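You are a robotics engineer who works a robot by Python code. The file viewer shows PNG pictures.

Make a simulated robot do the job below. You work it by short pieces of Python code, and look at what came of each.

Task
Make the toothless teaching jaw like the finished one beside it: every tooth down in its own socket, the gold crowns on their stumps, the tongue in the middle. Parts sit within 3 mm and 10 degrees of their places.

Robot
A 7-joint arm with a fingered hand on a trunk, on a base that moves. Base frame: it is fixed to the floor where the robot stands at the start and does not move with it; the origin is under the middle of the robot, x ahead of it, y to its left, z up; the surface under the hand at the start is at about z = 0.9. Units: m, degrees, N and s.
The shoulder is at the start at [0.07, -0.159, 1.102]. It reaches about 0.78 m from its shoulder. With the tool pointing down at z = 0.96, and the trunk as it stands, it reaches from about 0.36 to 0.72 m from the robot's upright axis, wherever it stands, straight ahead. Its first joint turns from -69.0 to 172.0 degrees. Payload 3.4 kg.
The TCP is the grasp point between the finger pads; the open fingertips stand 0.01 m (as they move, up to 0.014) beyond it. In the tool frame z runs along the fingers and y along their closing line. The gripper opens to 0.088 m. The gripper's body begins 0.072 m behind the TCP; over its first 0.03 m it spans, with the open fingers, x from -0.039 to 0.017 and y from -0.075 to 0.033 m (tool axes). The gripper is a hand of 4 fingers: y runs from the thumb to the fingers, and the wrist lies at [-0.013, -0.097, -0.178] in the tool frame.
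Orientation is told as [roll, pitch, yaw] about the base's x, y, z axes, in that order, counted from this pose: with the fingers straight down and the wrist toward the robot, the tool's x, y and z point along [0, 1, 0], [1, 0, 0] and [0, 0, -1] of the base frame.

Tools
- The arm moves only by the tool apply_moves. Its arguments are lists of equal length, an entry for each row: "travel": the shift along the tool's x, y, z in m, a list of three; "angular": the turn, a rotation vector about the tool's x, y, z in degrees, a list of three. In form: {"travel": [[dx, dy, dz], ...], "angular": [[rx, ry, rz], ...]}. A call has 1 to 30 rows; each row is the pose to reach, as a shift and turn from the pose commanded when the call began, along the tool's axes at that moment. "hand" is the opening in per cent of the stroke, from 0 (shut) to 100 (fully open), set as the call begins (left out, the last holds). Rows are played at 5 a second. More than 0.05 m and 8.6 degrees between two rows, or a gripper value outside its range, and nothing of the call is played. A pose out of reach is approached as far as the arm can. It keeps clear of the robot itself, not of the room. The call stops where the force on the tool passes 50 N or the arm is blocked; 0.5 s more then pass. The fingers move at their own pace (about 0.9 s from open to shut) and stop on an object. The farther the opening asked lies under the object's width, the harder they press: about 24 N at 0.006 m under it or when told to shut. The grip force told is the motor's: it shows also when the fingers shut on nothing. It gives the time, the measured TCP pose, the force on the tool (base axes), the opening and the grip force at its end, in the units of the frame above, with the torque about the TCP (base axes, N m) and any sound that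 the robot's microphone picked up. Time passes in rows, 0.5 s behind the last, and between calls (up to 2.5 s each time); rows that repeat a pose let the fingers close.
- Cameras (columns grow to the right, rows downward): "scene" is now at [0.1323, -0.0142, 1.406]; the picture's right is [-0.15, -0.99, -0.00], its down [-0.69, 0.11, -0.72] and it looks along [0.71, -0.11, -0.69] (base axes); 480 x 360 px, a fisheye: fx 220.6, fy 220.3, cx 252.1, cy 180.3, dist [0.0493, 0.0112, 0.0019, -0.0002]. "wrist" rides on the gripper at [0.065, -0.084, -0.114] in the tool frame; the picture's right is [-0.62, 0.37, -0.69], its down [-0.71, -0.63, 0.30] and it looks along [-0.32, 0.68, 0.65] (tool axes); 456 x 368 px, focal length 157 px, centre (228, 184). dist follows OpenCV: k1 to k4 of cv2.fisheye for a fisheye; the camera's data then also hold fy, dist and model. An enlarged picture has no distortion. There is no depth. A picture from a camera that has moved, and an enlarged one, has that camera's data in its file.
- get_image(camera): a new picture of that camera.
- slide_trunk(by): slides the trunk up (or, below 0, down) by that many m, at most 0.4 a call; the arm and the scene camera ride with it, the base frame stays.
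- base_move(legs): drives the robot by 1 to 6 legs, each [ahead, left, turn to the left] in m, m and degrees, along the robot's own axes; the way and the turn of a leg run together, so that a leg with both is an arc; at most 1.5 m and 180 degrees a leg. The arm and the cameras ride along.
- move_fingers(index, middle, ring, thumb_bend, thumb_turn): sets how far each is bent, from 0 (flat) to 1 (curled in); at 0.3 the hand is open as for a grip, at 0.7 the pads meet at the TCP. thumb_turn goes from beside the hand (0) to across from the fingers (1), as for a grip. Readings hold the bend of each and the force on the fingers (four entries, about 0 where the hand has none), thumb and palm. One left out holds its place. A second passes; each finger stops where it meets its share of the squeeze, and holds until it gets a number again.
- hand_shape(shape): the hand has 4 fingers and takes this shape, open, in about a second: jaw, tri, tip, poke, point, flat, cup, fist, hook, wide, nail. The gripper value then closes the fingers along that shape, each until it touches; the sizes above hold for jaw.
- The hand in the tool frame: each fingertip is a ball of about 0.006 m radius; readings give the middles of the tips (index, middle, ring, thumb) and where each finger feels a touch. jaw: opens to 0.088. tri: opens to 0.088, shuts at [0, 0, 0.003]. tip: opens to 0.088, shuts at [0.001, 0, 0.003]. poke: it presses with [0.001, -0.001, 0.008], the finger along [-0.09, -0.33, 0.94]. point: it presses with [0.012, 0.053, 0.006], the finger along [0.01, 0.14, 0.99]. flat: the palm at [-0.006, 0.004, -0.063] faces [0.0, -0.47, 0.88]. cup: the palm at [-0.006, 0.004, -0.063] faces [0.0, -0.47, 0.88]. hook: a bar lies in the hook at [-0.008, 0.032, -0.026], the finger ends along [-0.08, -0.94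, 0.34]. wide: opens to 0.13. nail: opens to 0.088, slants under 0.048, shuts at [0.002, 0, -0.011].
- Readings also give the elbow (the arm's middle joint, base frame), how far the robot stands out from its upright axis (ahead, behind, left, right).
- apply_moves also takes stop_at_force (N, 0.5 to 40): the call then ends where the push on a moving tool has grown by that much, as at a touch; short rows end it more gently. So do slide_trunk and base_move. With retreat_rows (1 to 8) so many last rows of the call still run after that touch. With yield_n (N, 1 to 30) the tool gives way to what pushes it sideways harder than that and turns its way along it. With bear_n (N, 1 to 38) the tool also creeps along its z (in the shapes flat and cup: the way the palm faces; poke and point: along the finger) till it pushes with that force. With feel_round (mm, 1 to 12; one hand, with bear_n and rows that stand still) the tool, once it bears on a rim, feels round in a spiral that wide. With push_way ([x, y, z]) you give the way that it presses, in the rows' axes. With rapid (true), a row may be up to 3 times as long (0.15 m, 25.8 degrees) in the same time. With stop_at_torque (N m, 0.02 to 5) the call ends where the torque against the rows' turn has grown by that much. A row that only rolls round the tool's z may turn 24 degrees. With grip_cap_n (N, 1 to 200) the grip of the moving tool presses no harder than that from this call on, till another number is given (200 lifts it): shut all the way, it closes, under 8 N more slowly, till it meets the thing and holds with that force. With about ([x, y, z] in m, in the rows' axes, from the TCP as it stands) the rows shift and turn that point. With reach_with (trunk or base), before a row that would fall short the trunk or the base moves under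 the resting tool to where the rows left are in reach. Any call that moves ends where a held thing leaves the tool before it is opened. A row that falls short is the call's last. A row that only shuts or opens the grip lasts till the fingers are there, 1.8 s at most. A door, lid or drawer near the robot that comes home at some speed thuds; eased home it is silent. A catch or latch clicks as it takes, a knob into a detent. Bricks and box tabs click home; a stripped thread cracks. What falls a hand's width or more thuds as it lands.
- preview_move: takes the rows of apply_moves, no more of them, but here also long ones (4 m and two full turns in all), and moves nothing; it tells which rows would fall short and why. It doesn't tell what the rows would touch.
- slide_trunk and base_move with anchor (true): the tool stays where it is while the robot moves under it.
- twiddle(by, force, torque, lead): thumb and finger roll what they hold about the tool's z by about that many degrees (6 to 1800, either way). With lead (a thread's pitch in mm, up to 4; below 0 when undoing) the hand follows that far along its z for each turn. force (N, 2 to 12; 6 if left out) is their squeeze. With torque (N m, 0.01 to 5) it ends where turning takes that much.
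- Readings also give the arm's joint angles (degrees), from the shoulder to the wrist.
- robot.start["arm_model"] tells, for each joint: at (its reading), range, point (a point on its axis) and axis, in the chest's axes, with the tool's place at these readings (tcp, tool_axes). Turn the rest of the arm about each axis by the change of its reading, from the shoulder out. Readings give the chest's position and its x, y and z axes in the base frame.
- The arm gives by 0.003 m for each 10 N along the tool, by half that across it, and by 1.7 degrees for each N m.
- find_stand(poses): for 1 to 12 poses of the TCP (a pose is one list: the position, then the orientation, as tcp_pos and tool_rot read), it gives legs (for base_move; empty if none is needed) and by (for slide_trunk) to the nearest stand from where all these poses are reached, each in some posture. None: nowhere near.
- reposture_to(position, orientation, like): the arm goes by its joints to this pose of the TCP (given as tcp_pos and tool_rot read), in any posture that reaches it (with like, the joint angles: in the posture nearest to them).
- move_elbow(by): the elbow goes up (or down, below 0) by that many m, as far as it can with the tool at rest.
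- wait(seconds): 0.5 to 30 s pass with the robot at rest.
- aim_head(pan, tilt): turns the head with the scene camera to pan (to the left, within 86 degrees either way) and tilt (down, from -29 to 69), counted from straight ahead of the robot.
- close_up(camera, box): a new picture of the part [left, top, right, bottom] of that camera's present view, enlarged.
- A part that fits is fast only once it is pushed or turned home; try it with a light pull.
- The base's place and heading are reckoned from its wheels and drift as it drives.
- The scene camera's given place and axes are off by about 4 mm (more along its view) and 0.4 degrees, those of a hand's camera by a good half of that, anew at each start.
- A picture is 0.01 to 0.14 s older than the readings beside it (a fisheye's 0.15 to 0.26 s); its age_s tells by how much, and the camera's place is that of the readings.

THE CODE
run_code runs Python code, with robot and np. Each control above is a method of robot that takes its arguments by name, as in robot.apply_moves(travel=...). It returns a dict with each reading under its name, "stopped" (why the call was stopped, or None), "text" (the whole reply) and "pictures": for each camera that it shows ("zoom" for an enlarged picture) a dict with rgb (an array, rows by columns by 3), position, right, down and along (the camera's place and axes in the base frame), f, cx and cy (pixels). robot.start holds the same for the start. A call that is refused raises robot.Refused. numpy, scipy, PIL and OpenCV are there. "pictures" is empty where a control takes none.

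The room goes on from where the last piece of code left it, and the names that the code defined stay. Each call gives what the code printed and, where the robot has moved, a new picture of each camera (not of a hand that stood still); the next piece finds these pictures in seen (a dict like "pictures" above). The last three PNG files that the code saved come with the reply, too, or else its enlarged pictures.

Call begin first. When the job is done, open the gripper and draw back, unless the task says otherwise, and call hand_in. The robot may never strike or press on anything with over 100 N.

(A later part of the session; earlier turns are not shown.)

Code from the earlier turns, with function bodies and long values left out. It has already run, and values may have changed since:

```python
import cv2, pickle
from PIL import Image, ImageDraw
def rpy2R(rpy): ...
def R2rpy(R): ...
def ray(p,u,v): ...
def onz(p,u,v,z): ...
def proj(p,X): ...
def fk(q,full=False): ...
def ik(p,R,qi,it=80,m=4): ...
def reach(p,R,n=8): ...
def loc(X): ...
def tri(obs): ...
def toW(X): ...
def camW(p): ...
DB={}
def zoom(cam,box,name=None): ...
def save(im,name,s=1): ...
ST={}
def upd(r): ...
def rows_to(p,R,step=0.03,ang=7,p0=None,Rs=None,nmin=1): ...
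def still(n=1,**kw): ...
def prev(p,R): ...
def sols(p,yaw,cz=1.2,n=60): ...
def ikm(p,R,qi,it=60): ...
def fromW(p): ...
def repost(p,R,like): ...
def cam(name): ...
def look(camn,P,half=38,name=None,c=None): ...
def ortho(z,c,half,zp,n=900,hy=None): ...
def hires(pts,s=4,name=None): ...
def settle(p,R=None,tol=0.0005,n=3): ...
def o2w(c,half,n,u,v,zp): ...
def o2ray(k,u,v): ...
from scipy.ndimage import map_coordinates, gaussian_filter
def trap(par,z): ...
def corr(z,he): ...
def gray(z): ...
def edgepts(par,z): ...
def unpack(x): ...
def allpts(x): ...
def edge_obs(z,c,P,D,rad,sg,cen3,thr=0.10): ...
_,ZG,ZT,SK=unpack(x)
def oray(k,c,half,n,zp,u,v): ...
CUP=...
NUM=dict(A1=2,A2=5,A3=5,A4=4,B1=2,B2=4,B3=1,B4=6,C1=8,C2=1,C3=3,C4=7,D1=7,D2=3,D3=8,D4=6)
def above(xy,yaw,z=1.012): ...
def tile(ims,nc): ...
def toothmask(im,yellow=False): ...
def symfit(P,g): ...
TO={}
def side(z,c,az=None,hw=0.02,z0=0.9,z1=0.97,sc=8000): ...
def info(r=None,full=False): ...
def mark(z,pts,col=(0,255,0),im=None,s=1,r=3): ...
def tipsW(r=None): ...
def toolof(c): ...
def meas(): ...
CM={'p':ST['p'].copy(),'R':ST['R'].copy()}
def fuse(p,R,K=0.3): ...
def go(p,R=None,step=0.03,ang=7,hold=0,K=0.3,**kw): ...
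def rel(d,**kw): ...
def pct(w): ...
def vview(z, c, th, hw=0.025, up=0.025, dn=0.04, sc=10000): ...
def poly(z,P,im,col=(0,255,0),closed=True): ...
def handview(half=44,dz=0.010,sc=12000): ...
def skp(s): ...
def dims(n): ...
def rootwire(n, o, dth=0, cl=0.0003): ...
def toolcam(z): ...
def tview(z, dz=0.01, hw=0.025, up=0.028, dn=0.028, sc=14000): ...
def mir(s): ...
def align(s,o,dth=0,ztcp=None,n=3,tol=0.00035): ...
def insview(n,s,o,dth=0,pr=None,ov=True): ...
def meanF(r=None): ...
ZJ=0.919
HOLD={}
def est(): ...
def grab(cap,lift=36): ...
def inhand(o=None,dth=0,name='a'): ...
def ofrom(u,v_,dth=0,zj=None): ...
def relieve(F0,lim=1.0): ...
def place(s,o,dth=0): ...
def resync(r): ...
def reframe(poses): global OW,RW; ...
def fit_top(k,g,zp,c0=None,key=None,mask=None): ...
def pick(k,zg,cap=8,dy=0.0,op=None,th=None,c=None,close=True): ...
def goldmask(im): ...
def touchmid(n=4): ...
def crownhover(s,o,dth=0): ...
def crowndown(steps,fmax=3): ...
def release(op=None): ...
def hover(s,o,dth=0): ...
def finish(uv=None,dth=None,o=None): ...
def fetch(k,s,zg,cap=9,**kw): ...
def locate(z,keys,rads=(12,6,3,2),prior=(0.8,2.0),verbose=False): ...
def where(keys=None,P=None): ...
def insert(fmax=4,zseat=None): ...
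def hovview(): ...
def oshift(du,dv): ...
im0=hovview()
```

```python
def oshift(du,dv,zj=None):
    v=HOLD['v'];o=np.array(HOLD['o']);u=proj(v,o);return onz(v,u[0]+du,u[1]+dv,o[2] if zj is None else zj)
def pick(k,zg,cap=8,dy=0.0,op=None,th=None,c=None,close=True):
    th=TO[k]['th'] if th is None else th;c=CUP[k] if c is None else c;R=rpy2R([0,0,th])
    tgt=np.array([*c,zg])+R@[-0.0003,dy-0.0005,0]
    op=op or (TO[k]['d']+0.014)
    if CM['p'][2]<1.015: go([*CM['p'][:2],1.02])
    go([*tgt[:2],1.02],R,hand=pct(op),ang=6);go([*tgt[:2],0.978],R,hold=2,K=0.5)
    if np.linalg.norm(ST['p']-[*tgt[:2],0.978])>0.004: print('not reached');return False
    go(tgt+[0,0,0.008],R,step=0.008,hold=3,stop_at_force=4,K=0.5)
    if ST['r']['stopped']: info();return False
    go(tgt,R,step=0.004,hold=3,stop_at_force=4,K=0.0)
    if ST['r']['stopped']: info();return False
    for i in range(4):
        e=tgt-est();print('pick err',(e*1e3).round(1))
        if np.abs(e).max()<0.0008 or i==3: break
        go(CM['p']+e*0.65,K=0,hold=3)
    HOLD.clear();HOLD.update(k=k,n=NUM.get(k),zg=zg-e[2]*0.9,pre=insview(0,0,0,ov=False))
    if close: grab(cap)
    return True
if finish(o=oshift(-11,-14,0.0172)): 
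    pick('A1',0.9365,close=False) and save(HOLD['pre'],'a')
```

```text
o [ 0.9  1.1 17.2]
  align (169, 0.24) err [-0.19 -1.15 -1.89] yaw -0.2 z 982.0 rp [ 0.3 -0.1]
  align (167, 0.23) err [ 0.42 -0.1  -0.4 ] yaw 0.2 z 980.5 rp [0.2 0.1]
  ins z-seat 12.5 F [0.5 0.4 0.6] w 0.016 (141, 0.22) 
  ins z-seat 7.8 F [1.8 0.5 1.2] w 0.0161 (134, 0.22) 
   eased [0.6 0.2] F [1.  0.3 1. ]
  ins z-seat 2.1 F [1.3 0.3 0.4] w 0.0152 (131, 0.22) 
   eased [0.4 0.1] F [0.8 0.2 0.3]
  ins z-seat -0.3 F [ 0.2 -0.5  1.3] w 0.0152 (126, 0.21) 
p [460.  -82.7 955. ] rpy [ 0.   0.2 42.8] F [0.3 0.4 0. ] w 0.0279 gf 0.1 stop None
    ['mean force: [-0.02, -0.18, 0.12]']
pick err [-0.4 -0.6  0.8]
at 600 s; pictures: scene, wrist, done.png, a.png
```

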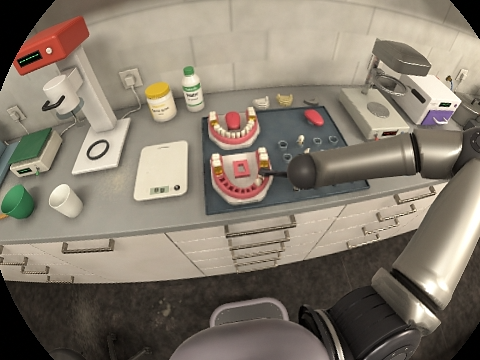

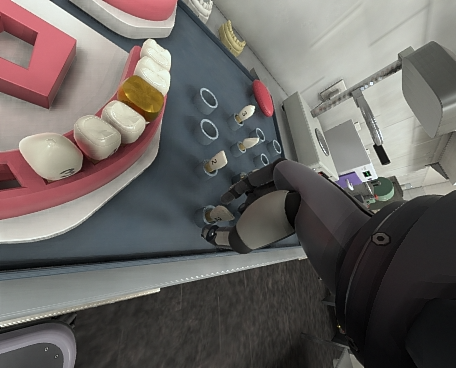

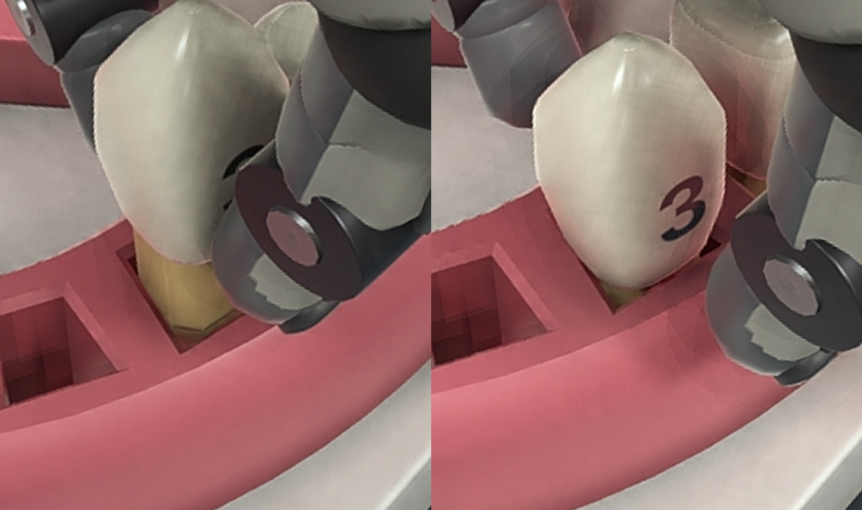

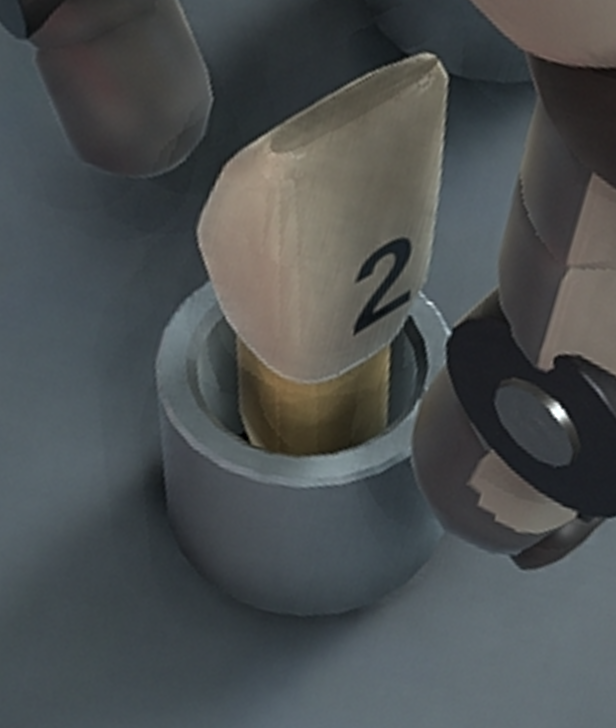

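```python
grab(7,lift=20);inhand()
```

```text
p [ 447.3 -194.5  935.6] rpy [  0.3   0.  -35.5] F [ 0.8 -0.2  1.1] w 0.0133 gf 6.8 stop None
    ['mean force: [-0.06, 0.14, -0.04]', 'touch: [[0.0002, 0.0068, 0.0012], -, -, [0.0004, -0.0081, 0.0007]]']
   q [137.9, 47.9, 27.1, 130.8, -120.1, -66.2, 119.0] tips [0.0014, 0.0102, 0.0027] [0.0003, -0.0131, 0.0019] ff [6.2, 0.0, 0.0, 0.0, 6.0, 0.0] trunk 0.066
p [ 446.8 -194.8  955.3] rpy [  0.3   0.  -35.6] F [-0.5 -0.7 -0.9] w 0.0133 gf 7.3 stop None
    ['mean force: [-0.23, 0.13, -0.18]', 'touch: [[0.0006, 0.0071, 0.002], -, -, [0.0003, -0.0073, 0.0011]]']
o [ 0.      0.     16.8232] corners [[292.0, 512.0], [408.0, 441.0], [302.0, 370.0], [230.0, 412.0]]
at 604 s; pictures: scene, wrist, a.png
```

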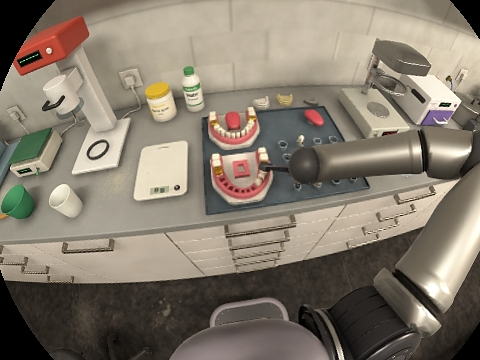

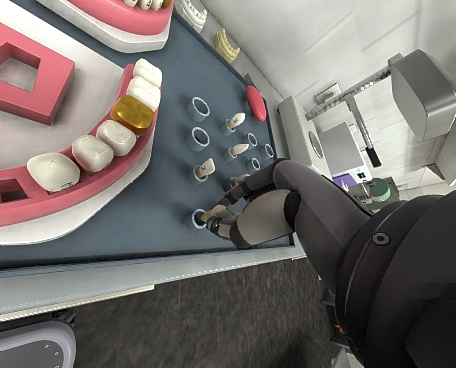

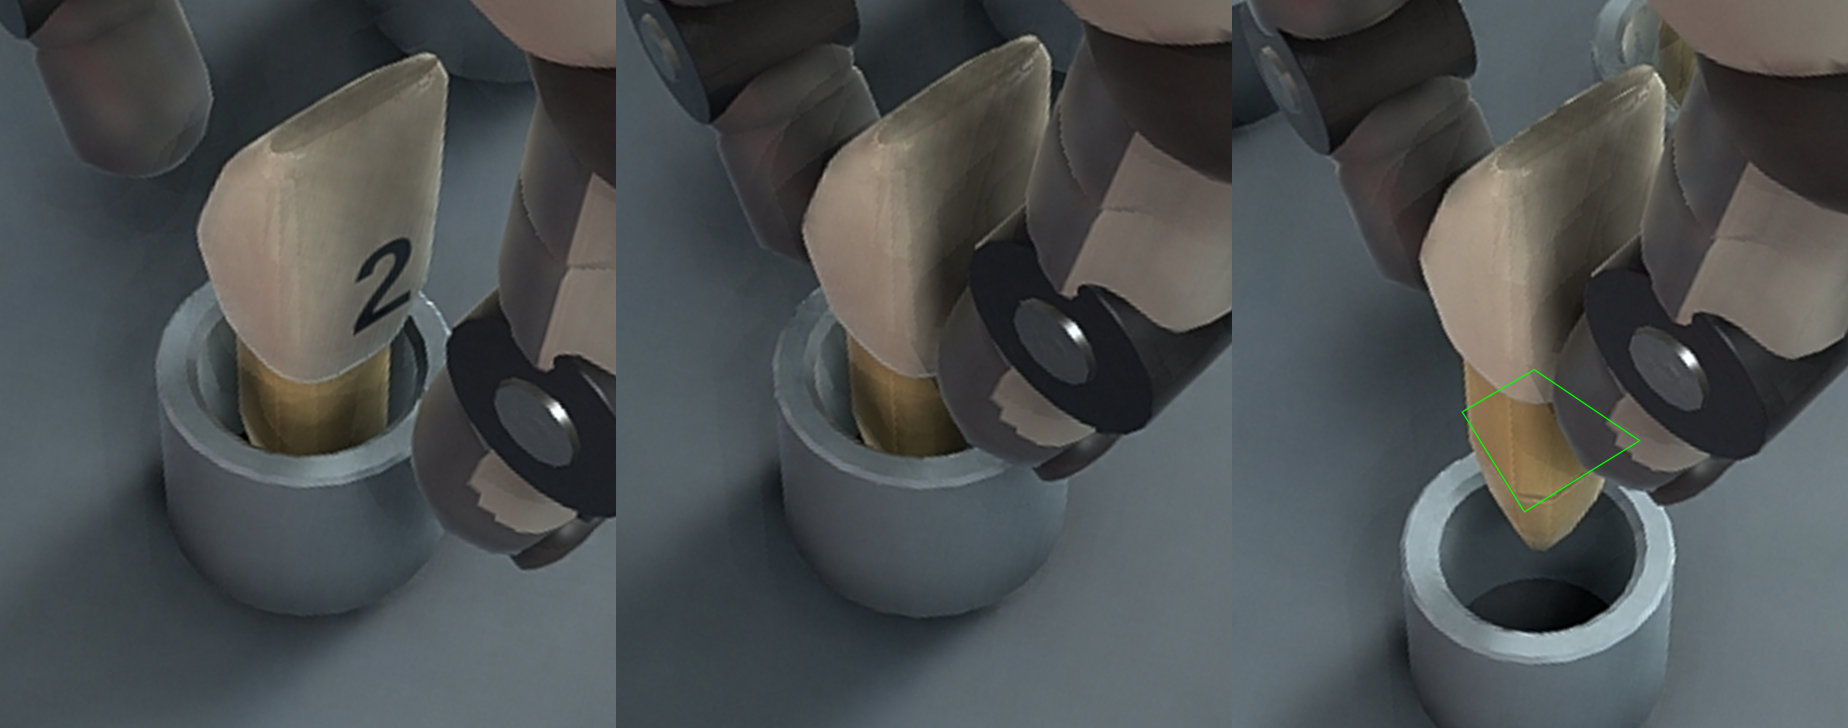

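```python
rel([0,0,20],step=0.006);hover('R2',[0.0,0.0,0.0166],2.0);save(HOLD['ims'][0],'a')
```

```text
align (206, 0.23) err [-1.54  1.28  1.26] yaw -0.1 z 1010.7 rp [ 0.3 -0. ]
  align (207, 0.22) err [-1.25  1.12 -0.42] yaw 0.3 z 1012.4 rp [ 0.4 -0.1]
  align (189, 0.21) err [-1.72 -0.29 -2.21] yaw 0.4 z 982.7 rp [ 0.4 -0.1]
  align (185, 0.24) err [-0.77 -0.37  0.31] yaw -0.2 z 980.2 rp [ 0.2 -0.5]
model corners [[296.0, 510.0], [408.0, 436.0], [299.0, 368.0], [229.0, 412.0]] tip [303. 547.]
at 614 s; pictures: scene, wrist, a.png
```

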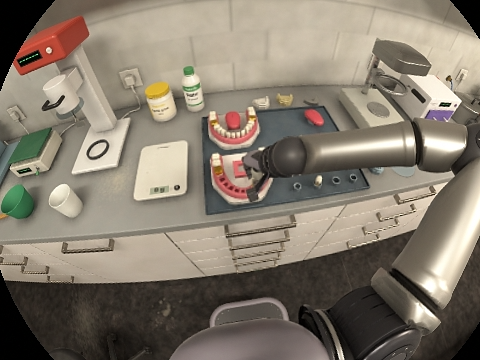

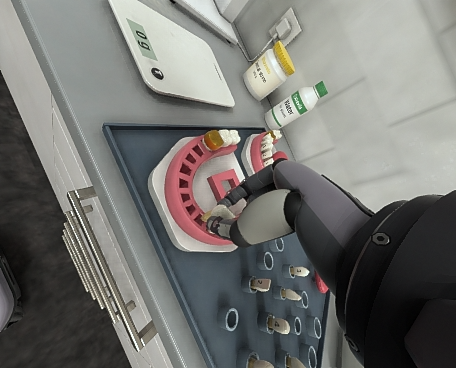

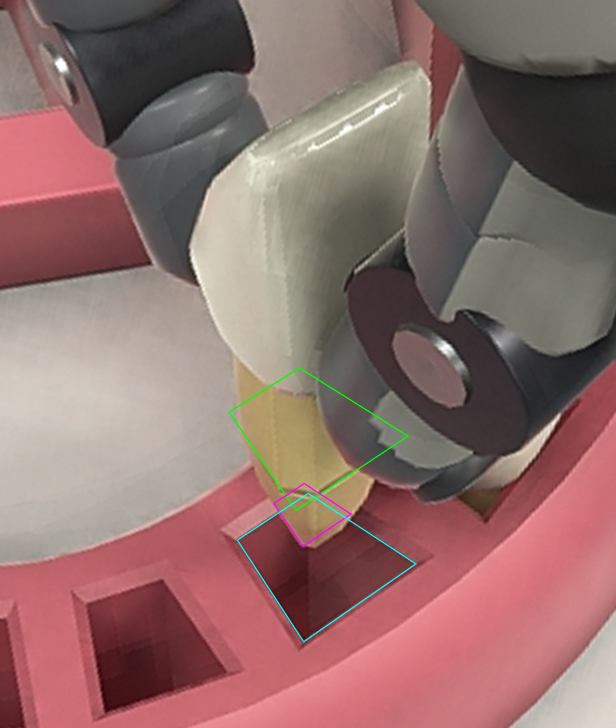

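```python
def fetch(k,s,zg,cap=9,dth=0,o=(0.0003,0.0002),**kw):
    if not pick(k,zg,cap,**kw): return False
    r=ST['r']
    if r['stopped'] or not r.get('touch'): save(np.hstack([HOLD['pre'],HOLD['mid'],insview(0,0,0,ov=False)]),'a');return False
    ok=hover(s,[o[0],o[1],HOLD['zg']-ZJ-0.0003],dth);save(np.hstack([HOLD['pre'],HOLD['mid']]+(HOLD['ims'] if ok else [])),'a');return ok
if finish(o=oshift(4,-4)): fetch('C2','R1',0.936,cap=7)
```

```text
o [-0.5  0.1 16.6]
  align (185, 0.23) err [-1.09  0.   -0.69] yaw -0.2 z 980.2 rp [ 0.2 -0.4]
  align (185, 0.24) err [0.74 0.36 0.38] yaw -0.2 z 979.1 rp [ 0.2 -0.5]
  align (184, 0.23) err [0.59 0.43 0.53] yaw -0.2 z 979.0 rp [ 0.2 -0.4]
  ins z-seat 13.1 F [-0.2 -0.4  0.1] w 0.0123 (162, 0.22) 
  ins z-seat 8.5 F [1.4 0.  0.9] w 0.0122 (147, 0.24) 
   eased [0.5 0. ] F [ 0.9 -0.2  1. ]
  ins z-seat 3.3 F [ 0.9 -0.8  0.4] w 0.0103 (146, 0.24) 
  ins z-seat 0.8 F [ 1.8 -1.   3.2] w 0.0104 (136, 0.23) 
p [446.6 -65.1 954.7] rpy [ 0.  -0.7 25. ] F [ 0.8 -0.7 -0.1] w 0.0216 gf 0.1 stop None
    ['mean force: [0.41, -0.34, 0.87]']
pick err [ 0.8 -0.   1.2]
pick err [-0.4 -0.1 -0.6]
p [ 561.  -258.3  937.2] rpy [ 0.2 -0.2 60.1] F [0.4 1.3 0.1] w 0.008 gf 7.5 stop None
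    ['mean force: [0.43, 0.16, 0.11]', 'touch: [[0.0008, 0.0047, 0.0028], -, -, [-0.0002, -0.0089, 0.0022]]']
   q [107.3, 58.0, 55.7, 73.2, -40.5, -53.7, -65.2] tips [0.0001, 0.0078, 0.0043] [-0.0001, -0.013, 0.0025] ff [7.7, 0.1, 0.0, 0.0, 6.8, 0.0] trunk 0.066
p [ 561.1 -259.1  973.4] rpy [ 0.2 -0.2 60.1] F [ 0.2 -1.3 -1. ] w 0.008 gf 6.7 stop None
    ['mean force: [0.22, 0.26, 0.08]', 'touch: [[0.0013, 0.0054, 0.0032], -, -, [0.0017, -0.0091, 0.0026]]']
  align (192, 0.23) err [-1.41  1.46 -1.54] yaw -0.5 z 1013.5 rp [0.2 0.1]
  align (192, 0.2) err [-0.39 -0.44  0.11] yaw -0.0 z 1011.9 rp [0.3 0.1]
  align (191, 0.21) err [-0.19 -0.02  0.4 ] yaw -0.1 z 980.7 rp [0.4 0.1]
model corners [[293.0, 506.0], [390.0, 446.0], [295.0, 380.0], [235.0, 416.0]] tip [299. 547.]
at 657 s; pictures: scene, wrist, done.png, a.png
```

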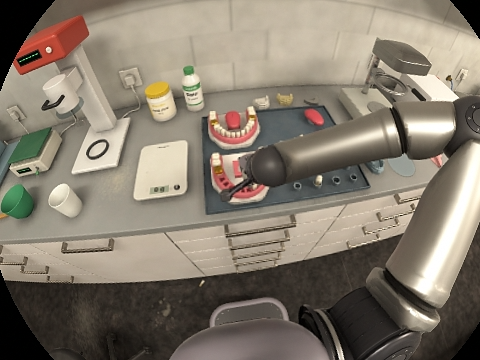

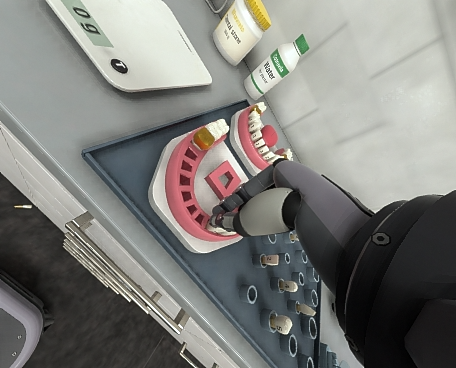

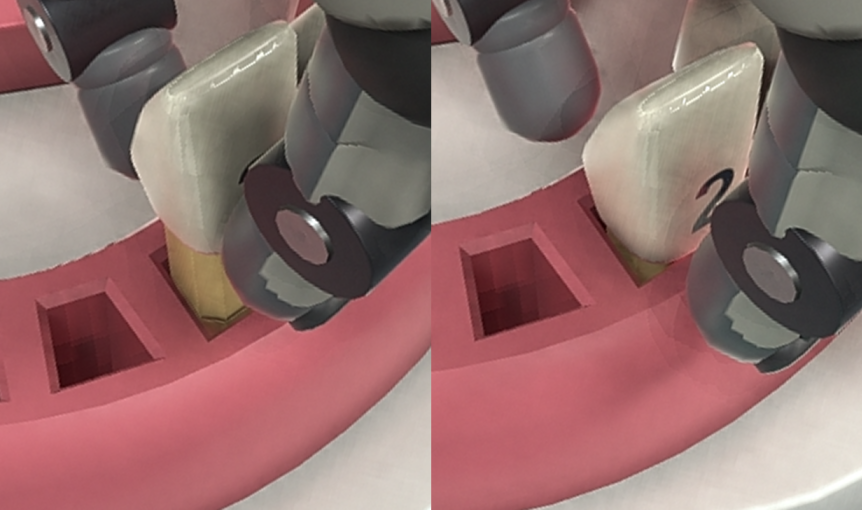

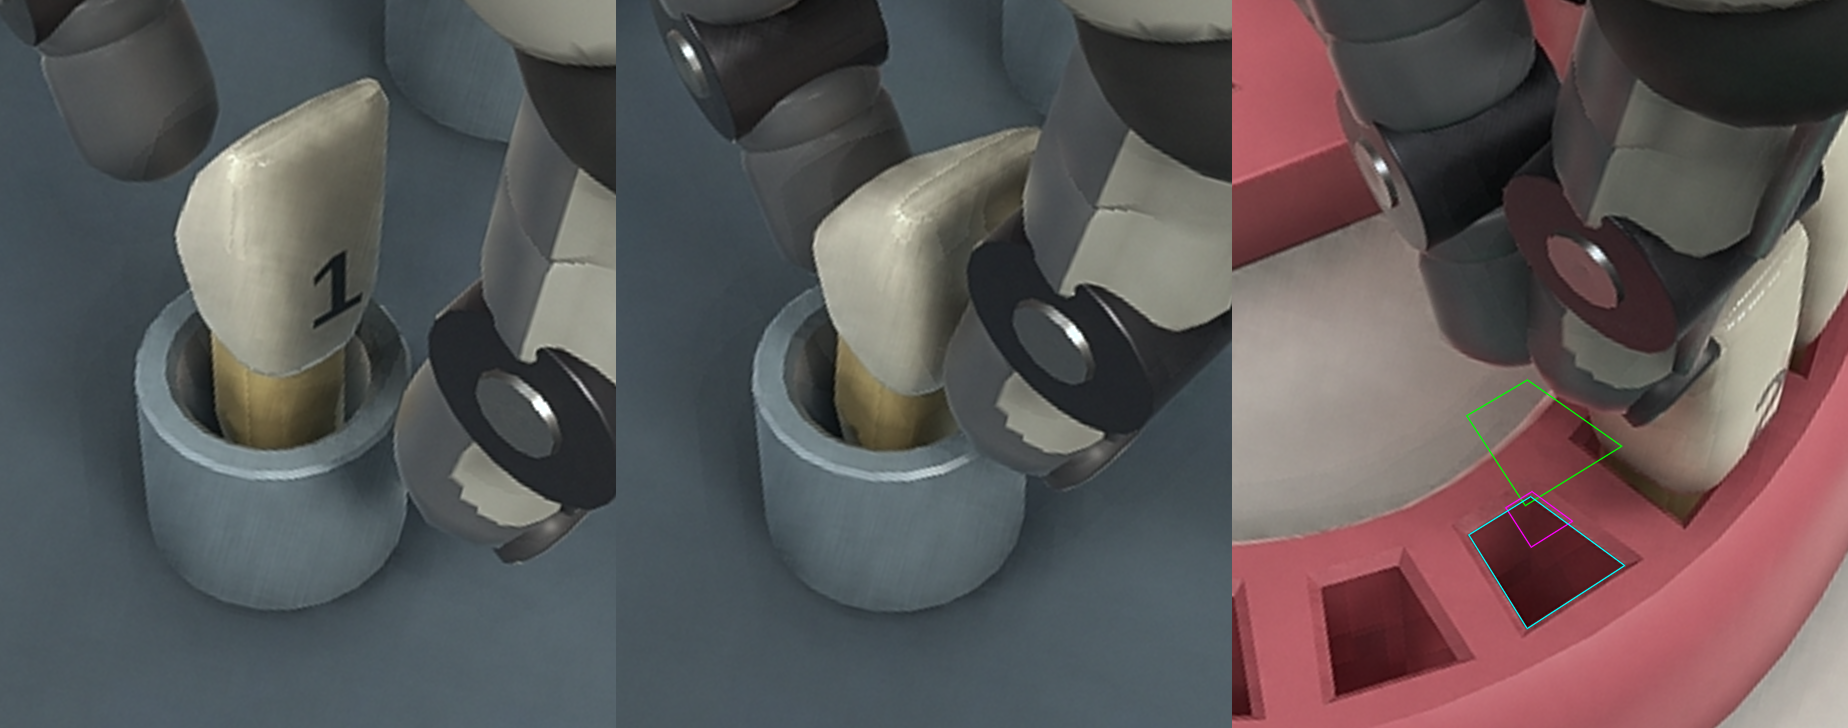

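```python
still(3,hand=pct(0.03));info();rel([0,0,50],step=0.01,hold=2)
cw=cam('wrist');cs=cam('scene');Pf=onz(cs,202,283,0.005);print('floor',Pf)
za=look('scene',Pf,20,c=cs);zb=look('wrist',Pf,38,c=cw)
save(np.hstack([cv2.resize(za['rgb'],(736,736),interpolation=cv2.INTER_CUBIC),cv2.resize(zb['rgb'],None,fx=2,fy=2,interpolation=cv2.INTER_CUBIC)]),'a');print(ST['r']['text'])
```

```text
p [442.5 -50.7 981.1] rpy [0.1 0.  8.6] F [ 0.3  0.1 -0.1] w 0.0302 gf 0.1 stop None
    ['mean force: [-0.05, 0.19, -0.05]']
floor [0.3831 0.275  0.005 ]
t: 662.5
tcp_pos: [0.6335, 0.1172, 1.0314]
tool_rot: [0.1, 0.0, -16.6]
wrist_force: [-0.2, 0.1, 0.5]
mean force: [-0.05, -0.41, 0.33]
moment: [0.01, -0.02, -0.02]
grip_width: 0.0302
grip_force: 0.1
shape: tip
bend: [0.56, 0.93, 0.95, 0.57, 1.0]
finger forces: [0.1, 0.0, 0.0, 0.0, 0.0, 0.1]
fingertips: [[0.0006, 0.0197, 0.0035], [-0.0069, -0.0024, -0.0398], [-0.0209, -0.0062, -0.047], [-0.0001, -0.0224, 0.0022]]
joint angles: [148.6, 37.6, 40.6, 131.1, -100.4, -47.0, 82.6]
elbow: [0.3168, -0.0138, 1.3373]
joints allow a turn about the tool's z of: [160.0, -220.0]
trunk travel left (down, up): [-0.773, 0.067]
robot x, y, heading: [0.2643, 0.3591, -25.0]
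stands out: [0.479, 0.239, 0.251, 0.39]
chest position: [0.2634, 0.3571, 1.1497]
chest axes: [[0.9055, -0.4242, -0.0004], [0.4242, 0.9055, 0.0011], [-0.0001, -0.0011, 1.0]]
head pan, tilt: [-10.0, 55.0]
at 662 s; pictures: scene, wrist, a.png
```

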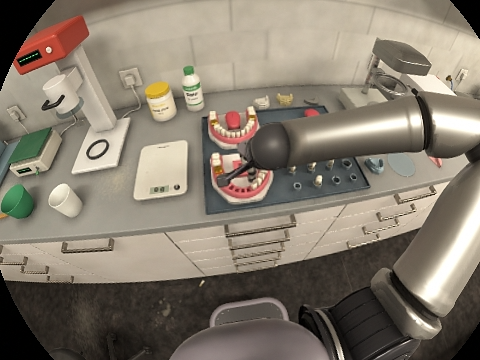

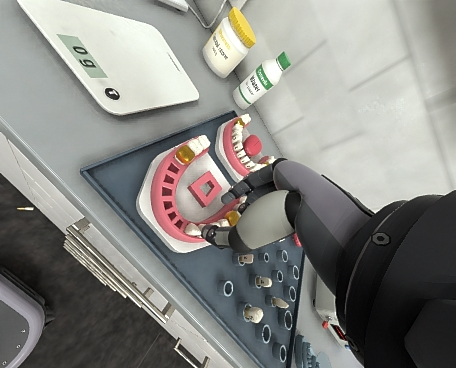

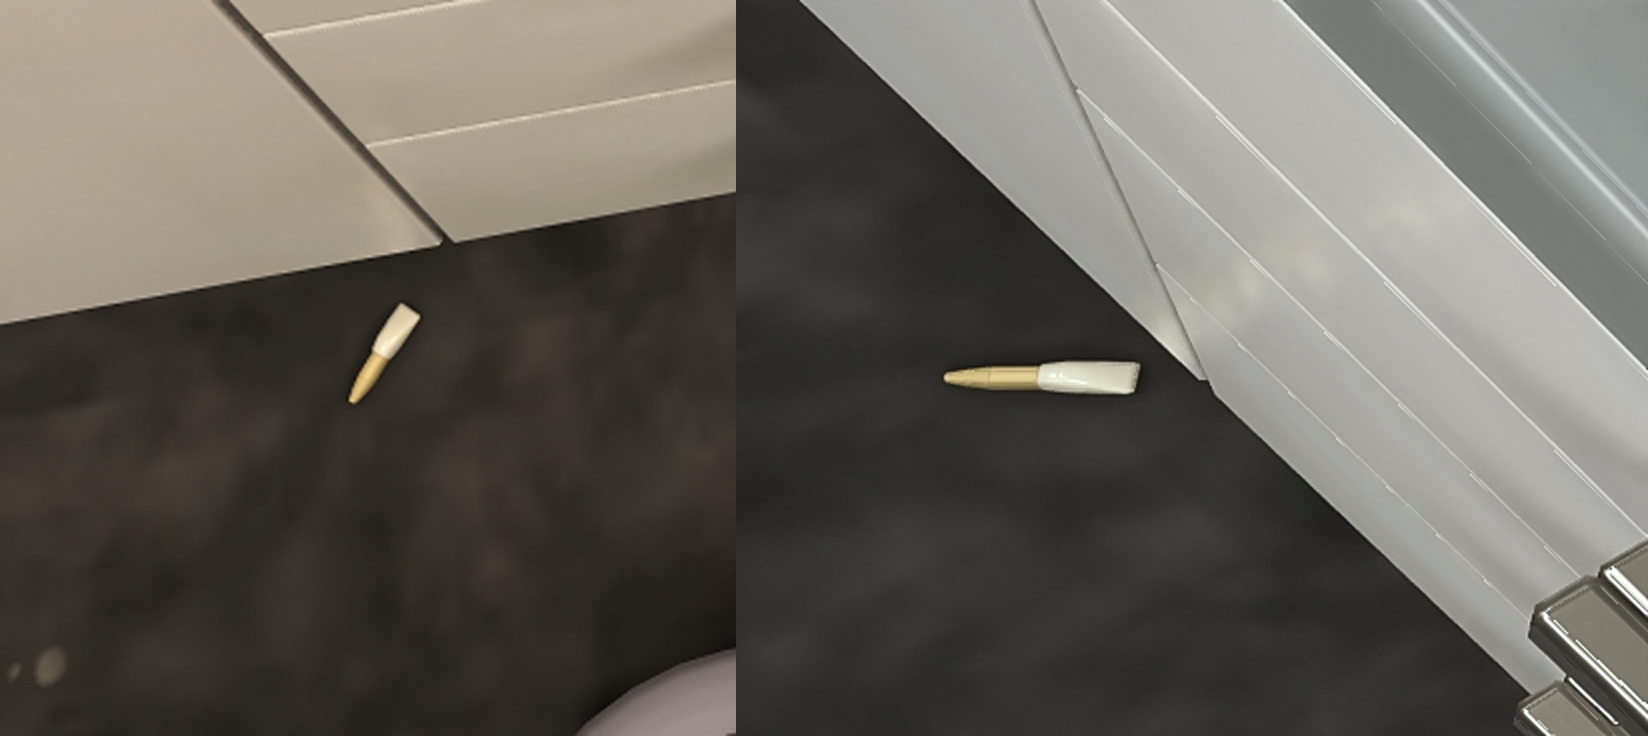

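```python
ZR=0.9232
def rimfit(z,c0,rs,angs,zr=ZR,span=0.004):
    g=gaussian_filter(z['rgb'].astype(float)[...,2],0.8);best=(-1e9,);A=np.radians(angs);E=np.c_[np.cos(A),np.sin(A)]
    def score(cs,r):
        out=[]
        for dr in(-0.00025,0.00025):
            P=cs[:,None]+E[None]*(r+dr);uv=proj(z,np.concatenate([P,np.full(P.shape[:2]+(1,),zr)],-1))
            out.append(map_coordinates(g,[uv[...,1]-0.5,uv[...,0]-0.5],order=1,mode='nearest'))
        return np.clip(out[0]-out[1],-10,22).mean(1)
    s=np.arange(-span,span+1e-6,0.0001);cs=np.asarray(c0)+np.stack(np.meshgrid(s,s),-1).reshape(-1,2)
    for r in rs:
        sc=score(cs,r);j=sc.argmax()
        if sc[j]>best[0]: best=(sc[j],cs[j],r)
    return best
RAD={}
for k in ['B3','C2','B1','D2','B2','A2']:
    sc,c,r=rimfit(DB['top'+k],TO[k]['c'],np.arange(0.009,0.014,0.0001),np.arange(0,360,6),span=0.0012);RAD[k]=r;print(k,round(sc,1),((c-TO[k]['c'])*1e3).round(2),round(r*1e3,2))
def cupoff(k,zt):
    z=look('wrist',ST['p']+ST['R']@[0,0,0.012],42);pt,Rt=toolof(z);yaw=R2rpy(Rt)[2];zr=pt[2]-(zt-ZR)
    sc,c,r=rimfit(z,pt[:2],[RAD[k]-0.0001,RAD[k],RAD[k]+0.0001],yaw+np.arange(35,185,4),zr);o=Rt.T@(np.r_[c,zr]-pt)
    v=tview(z,0.012,0.022,0.026,0.026,14000);im=v['rgb'].copy();A=np.radians(np.arange(0,360,10));poly(v,o+np.c_[np.cos(A),np.sin(A),0*A]*r,im)
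    return o,sc,im
def centre(k,zg,want=(0.0002,0.0002),n=4):
    for i in range(n):
        zt=est()[2];o,sc,im=cupoff(k,zt);e=CM['R']@np.array([o[0]-want[0],o[1]-want[1],0]);e[2]=zg-zt
        print('  cup at',(o[:2]*1e3).round(2),'score %.1f'%sc,'dz %.1f'%(e[2]*1e3))
        if sc<7: print('weak fit');break
        if (abs(o[0]-want[0])<0.0004 and abs(o[1]-want[1])<0.0006 and abs(e[2])<0.0009) or i==n-1: break
        go(CM['p']+e*[0.8,0.8,0.6],K=0,hold=3)
    HOLD['zg']=zt;HOLD['pre']=im
pick('B3',0.9358,close=False);centre('B3',0.9358);save(HOLD['pre'],'a')
```

```text
B3 22.0 [ 0.2 -0.2] 9.9
C2 22.0 [ 0.1 -0.1] 9.8
B1 22.0 [-0.1 -0.3] 10.8
D2 22.0 [ 0.2 -0.4] 12.0
B2 22.0 [ 0.  -0.2] 11.8
A2 22.0 [ 0.  -0.1] 12.9
pick err [ 1.  -1.  -1.1]
pick err [ 0.5 -1.3  0.4]
pick err [-1.5  1.1 -0.6]
pick err [0.4 1.3 1. ]
  cup at [1.83 2.02] score 22.0 dz 1.0
  cup at [0.35 0.8 ] score 22.0 dz 0.2
  cup at [-0.16 -0.25] score 21.0 dz 0.7
at 674 s; pictures: scene, wrist, a.png
```

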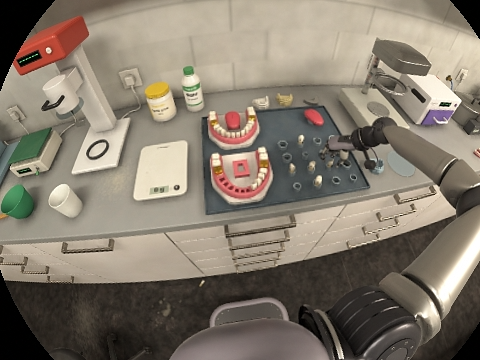

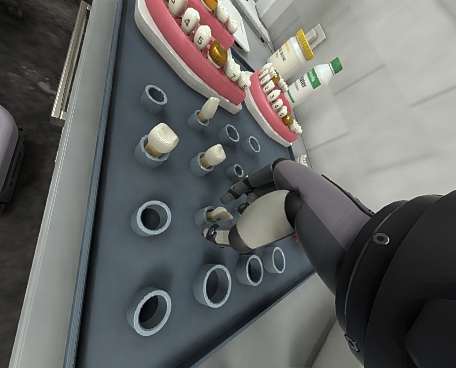

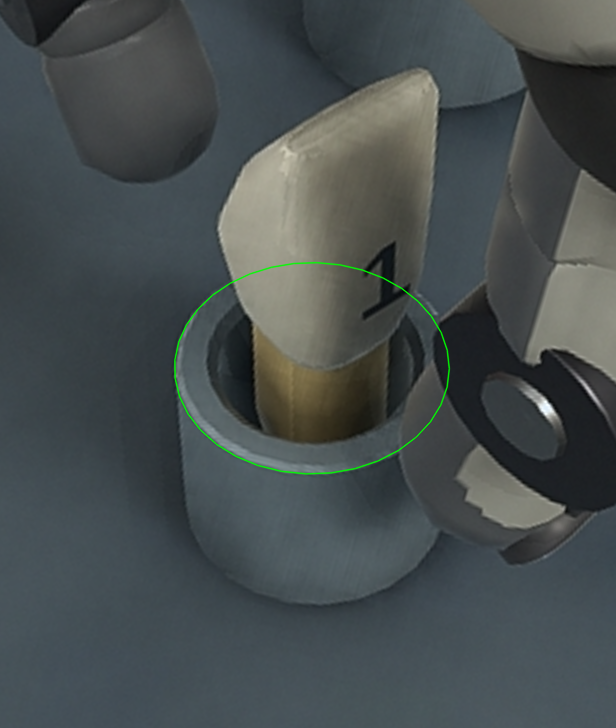

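```python
centre('B3',0.9356,want=(0.0004,0.0003),n=3)
still(9,hand=0,grip_cap_n=5);info(full=True);HOLD['mid']=insview(0,0,0,ov=False)
rel([0,0,6],step=0.003,hold=2);im3=insview(0,0,0,ov=False);upd(robot.wait(seconds=8));info(full=True)
save(np.hstack([x[:620,60:] for x in(HOLD['pre'],HOLD['mid'],im3,insview(0,0,0,ov=False))]),'a')
```

```text
cup at [-0.08 -0.32] score 21.1 dz 0.5
  cup at [0.48 0.18] score 21.8 dz 0.3
p [ 502.7 -319.   936.1] rpy [ 0.3  0.2 48.8] F [ 0.3  0.6 -0.2] w 0.007 gf 4.8 stop None
    ['mean force: [0.15, -0.08, -0.12]', 'touch: [[0.0008, 0.0054, 0.0035], -, -, [0.0006, -0.0092, 0.0011]]']
   q [129.6, 71.5, 33.1, 87.3, -44.7, -47.6, -57.7] tips [0.0008, 0.0082, 0.0033] [0.0006, -0.0132, 0.002] ff [5.5, 0.0, 0.0, 0.0, 5.0, 0.1] trunk 0.067
p [ 503.6 -318.7  942.4] rpy [ 0.3  0.2 48.8] F [-0.2 -0.8  0.1] w 0.006 gf 5.1 stop None
    ['mean force: [-0.07, 0.11, -0.04]', 'touch: [[0.001, 0.0054, 0.0028], -, -, [-0.0005, -0.0084, 0.0008]]']
   q [130.6, 71.6, 33.0, 87.4, -45.0, -48.5, -57.2] tips [0.0004, 0.0094, 0.004] [0.0002, -0.0121, 0.0021] ff [4.7, 0.0, 0.0, 0.1, 4.4, 0.0] trunk 0.067
at 687 s; pictures: scene, wrist
```

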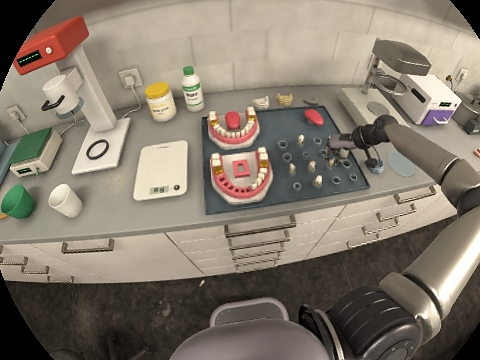

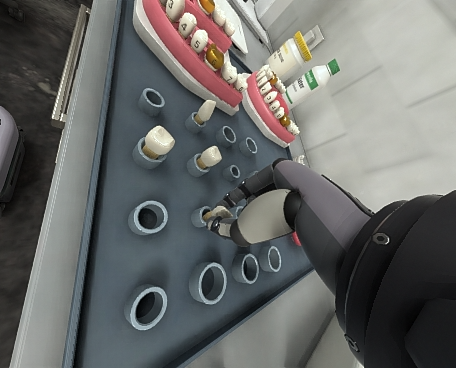

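```python
a=np.array(Image.open('a.png'));save(cv2.resize(a,None,fx=0.75,fy=0.75,interpolation=cv2.INTER_AREA),'b')
```

```text
at 687 s; pictures: b.png
```

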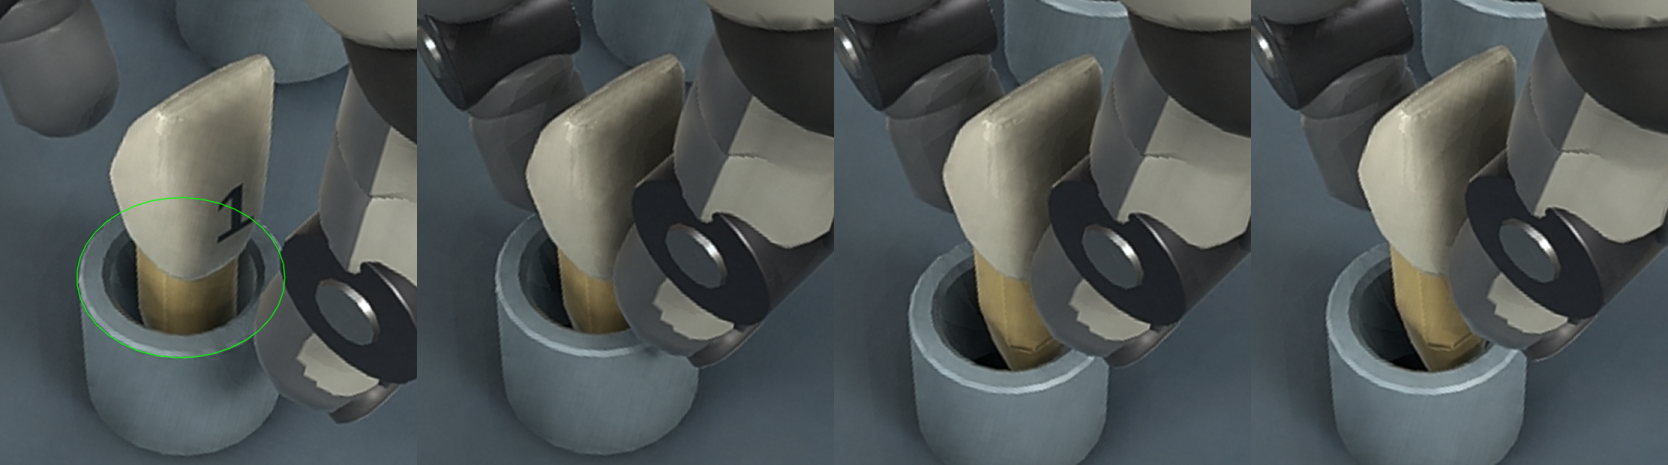

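```python
def strip(ims,name='a',s=0.7): save(cv2.resize(np.hstack([x[:640,60:] for x in ims]),None,fx=s,fy=s,interpolation=cv2.INTER_AREA),name)
rel([0,0,-6],step=0.002,hold=2,stop_at_force=2);still(4,hand=pct(0.026));upd(robot.wait(seconds=1))
im0=insview(0,0,0,ov=False)
rel([0,0,-3.5],step=0.002,hold=3,stop_at_force=2);centre('B3',0.9316,want=(0.0004,0.0000),n=4);info(full=True)
strip([im0,HOLD['pre']])
```

```text
cup at [0.99 0.89] score 21.9 dz -0.5
  cup at [0.53 0.37] score 21.9 dz -1.9
  cup at [0.34 0.12] score 21.6 dz 0.4
p [ 503.  -317.7  931.9] rpy [ 0.3  0.2 48.8] F [-0.4 -0.5 -0.1] w 0.026 gf 0.0 stop None
    ['mean force: [-0.29, 0.2, 0.12]']
   q [128.7, 71.2, 33.1, 87.1, -44.1, -46.9, -58.4] tips [-0.0004, 0.0187, 0.0027] [0.0, -0.0197, 0.0028] ff [0.0, 0.0, 0.0, 0.0, 0.0, 0.0] trunk 0.067
at 694 s; pictures: scene, wrist, a.png
```

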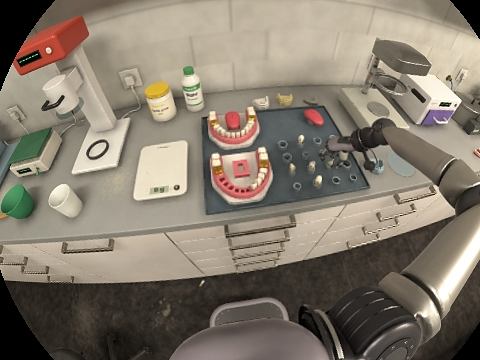

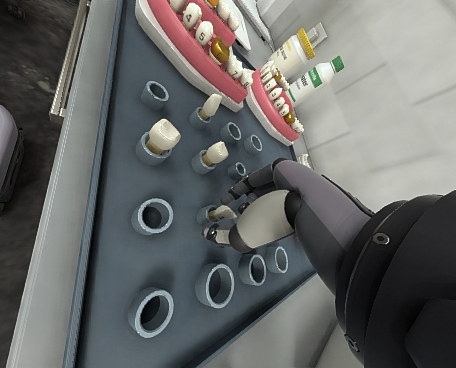

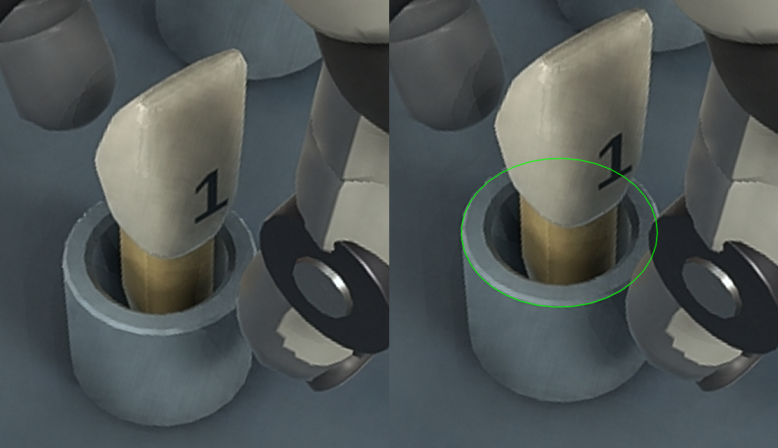

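```python
centre('B3',0.9314,want=(0.0013,0.0002),n=4)
still(10,hand=0,grip_cap_n=3.5);info(full=True);HOLD['mid']=insview(0,0,0,ov=False)
rel([0,0,9],step=0.003,hold=2);im3=insview(0,0,0,ov=False);upd(robot.wait(seconds=12));info(full=True)
strip([HOLD['pre'],HOLD['mid'],im3,insview(0,0,0,ov=False)])
```

```text
cup at [0.34 0.12] score 21.6 dz 0.2
  cup at [ 1.15 -0.45] score 21.7 dz 0.6
  cup at [0.68 1.01] score 21.8 dz -0.4
  cup at [1.69 0.01] score 22.0 dz 0.2
p [ 504.9 -318.2  933. ] rpy [ 0.3  0.2 48.8] F [-0.4  1.6  3. ] w 0.0003 gf 3.8 stop None
    ['mean force: [0.6, 0.43, 1.46]', 'touch: [[0.0006, 0.0052, 0.0048], -, -, [0.0006, -0.0069, 0.0026]]']
   q [128.6, 71.1, 33.2, 86.8, -43.8, -47.1, -58.7] tips [0.0015, 0.0063, 0.0041] [0.0004, -0.0098, 0.0026] ff [7.0, 0.0, 0.0, 0.1, 4.5, 0.0] trunk 0.067
p [ 505. -319.  941.] rpy [ 0.3  0.2 48.8] F [ 0.3 -0.3 -0.4] w 0.0002 gf 3.2 stop None
    ['mean force: [0.06, 0.01, 0.03]', 'touch: [[0.0012, 0.0034, 0.0015], -, -, [0.0011, -0.0064, 0.0013]]']
   q [130.0, 71.7, 34.2, 87.2, -45.5, -49.0, -56.7] tips [0.0015, 0.0063, 0.0041] [0.0004, -0.0098, 0.0026] ff [4.5, 0.1, 0.0, 0.0, 4.6, 0.0] trunk 0.067
at 713 s; pictures: scene, wrist, a.png
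```

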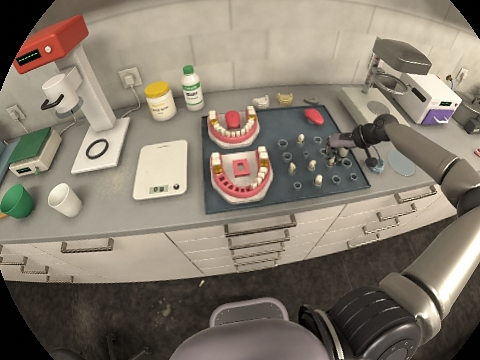

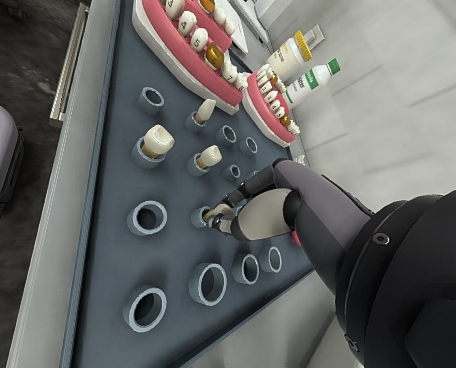

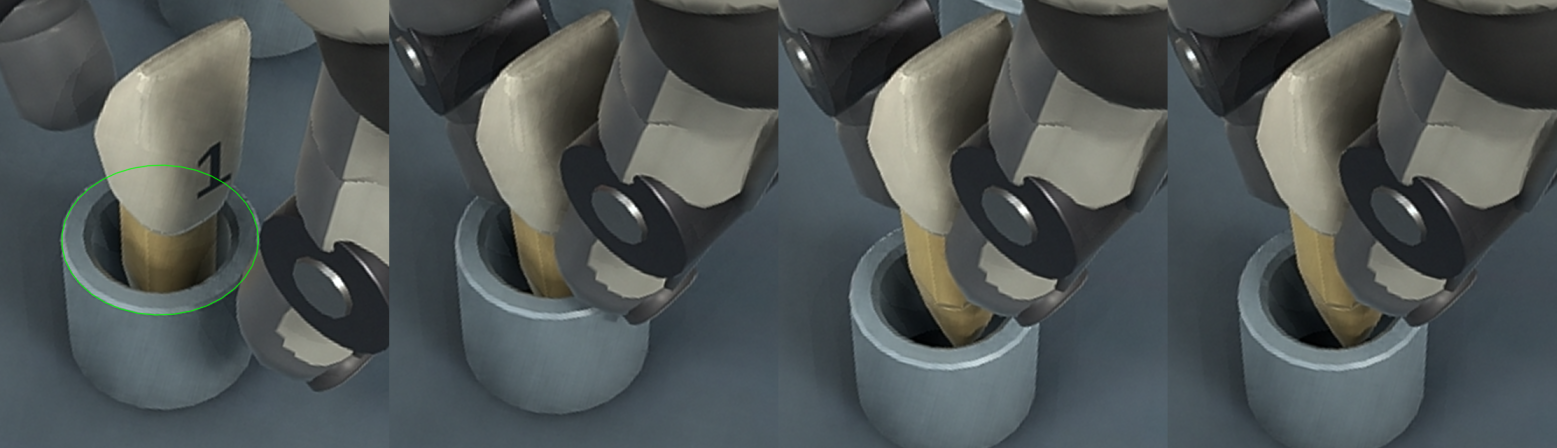

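```python
rel([0,0,11],step=0.003,hold=2);im3=insview(0,0,0,ov=False);upd(robot.wait(seconds=5));info(full=True)
def twoviews(dz=0.002):
    z=look('wrist',ST['p']+ST['R']@[0,0,dz],44);v=tview(z,dz,0.02,0.03,0.03,12000);HOLD['v2']=v
    zs=look('scene',ST['p']+[0,0,-0.004],22);vs=vview(zs,ST['p']+[0,0,-0.004],0,0.025,0.03,0.03,12000);HOLD['vs']=vs;HOLD['vsp']=(ST['p'].copy(),ST['R'].copy())
    return np.hstack([v['rgb'],vs['rgb']])
im=twoviews();save(np.hstack([im3[:720,100:],im]),'a')
```

```text
p [ 503.9 -318.5  952.1] rpy [ 0.3  0.2 48.8] F [-0.  -0.1  0.7] w 0.0002 gf 3.5 stop None
    ['mean force: [-0.03, 0.02, 0.02]', 'touch: [[0.0006, 0.0041, 0.002], -, -, [0.0012, -0.0067, 0.0021]]']
   q [131.8, 71.8, 34.1, 87.4, -46.1, -50.3, -55.6] tips [0.0015, 0.0063, 0.0041] [0.0004, -0.0098, 0.0026] ff [4.5, 0.0, 0.0, 0.1, 4.5, 0.0] trunk 0.067
at 719 s; pictures: scene, wrist, a.png
```

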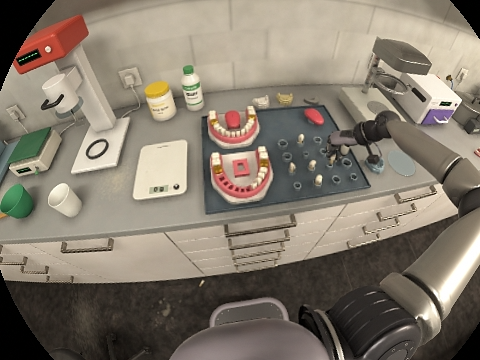

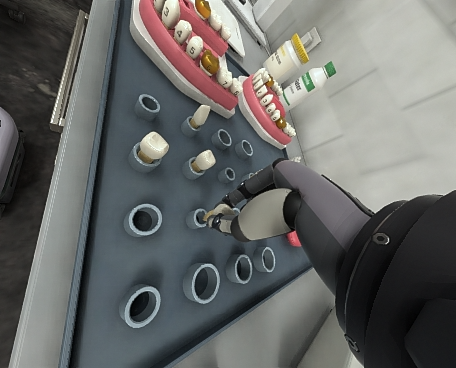

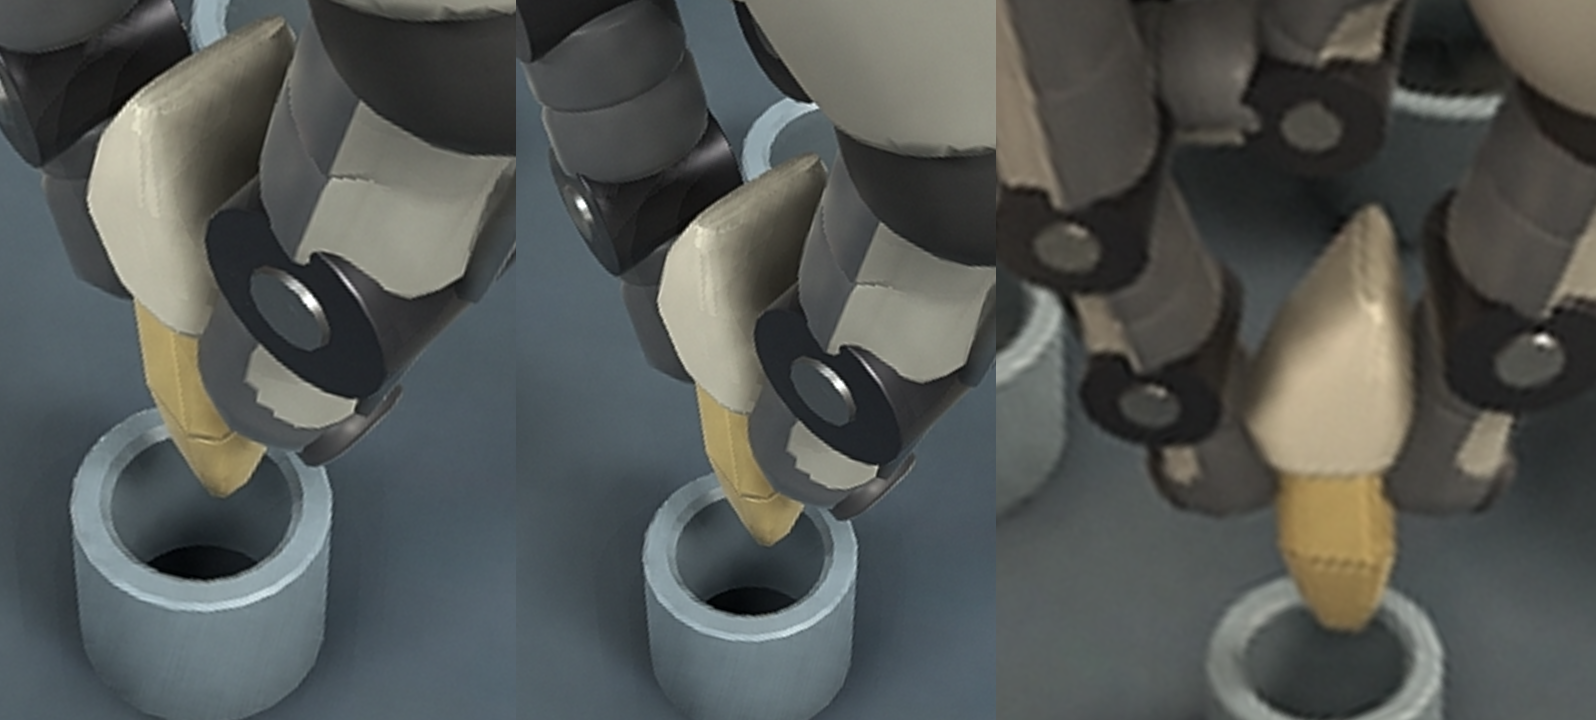

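```python
rel([0,0,30],step=0.008);go([0.50,-0.2,1.02],30,step=0.02,ang=4)
hover('R1',[0.0,-0.0005,0.0135],0);save(HOLD['ims'][0][100:,100:],'a');info()
```

```text
align (192, 0.21) err [-1.44  1.31 -0.75] yaw -0.1 z 1012.8 rp [0.6 0.3]
  align (191, 0.24) err [-1.15 -0.25  0.09] yaw -0.1 z 1011.9 rp [0.6 0.4]
  align (187, 0.23) err [-0.32  0.   -1.04] yaw -0.1 z 978.4 rp [0.7 0.3]
  align (186, 0.23) err [-0.52  0.02 -0.73] yaw -0.1 z 978.1 rp [0.7 0.3]
model corners [[302.0, 478.0], [400.0, 418.0], [304.0, 352.0], [242.0, 388.0]] tip [308. 522.]
p [444.6 -51.1 978.3] rpy [0.4 0.2 8.8] F [0.1 0.6 0.1] w 0.0004 gf 3.4 stop None
    ['touch: [[0.0011, 0.0031, 0.0032], -, -, [-0.0002, -0.0069, 0.0028]]']
at 730 s; pictures: scene, wrist, a.png
```

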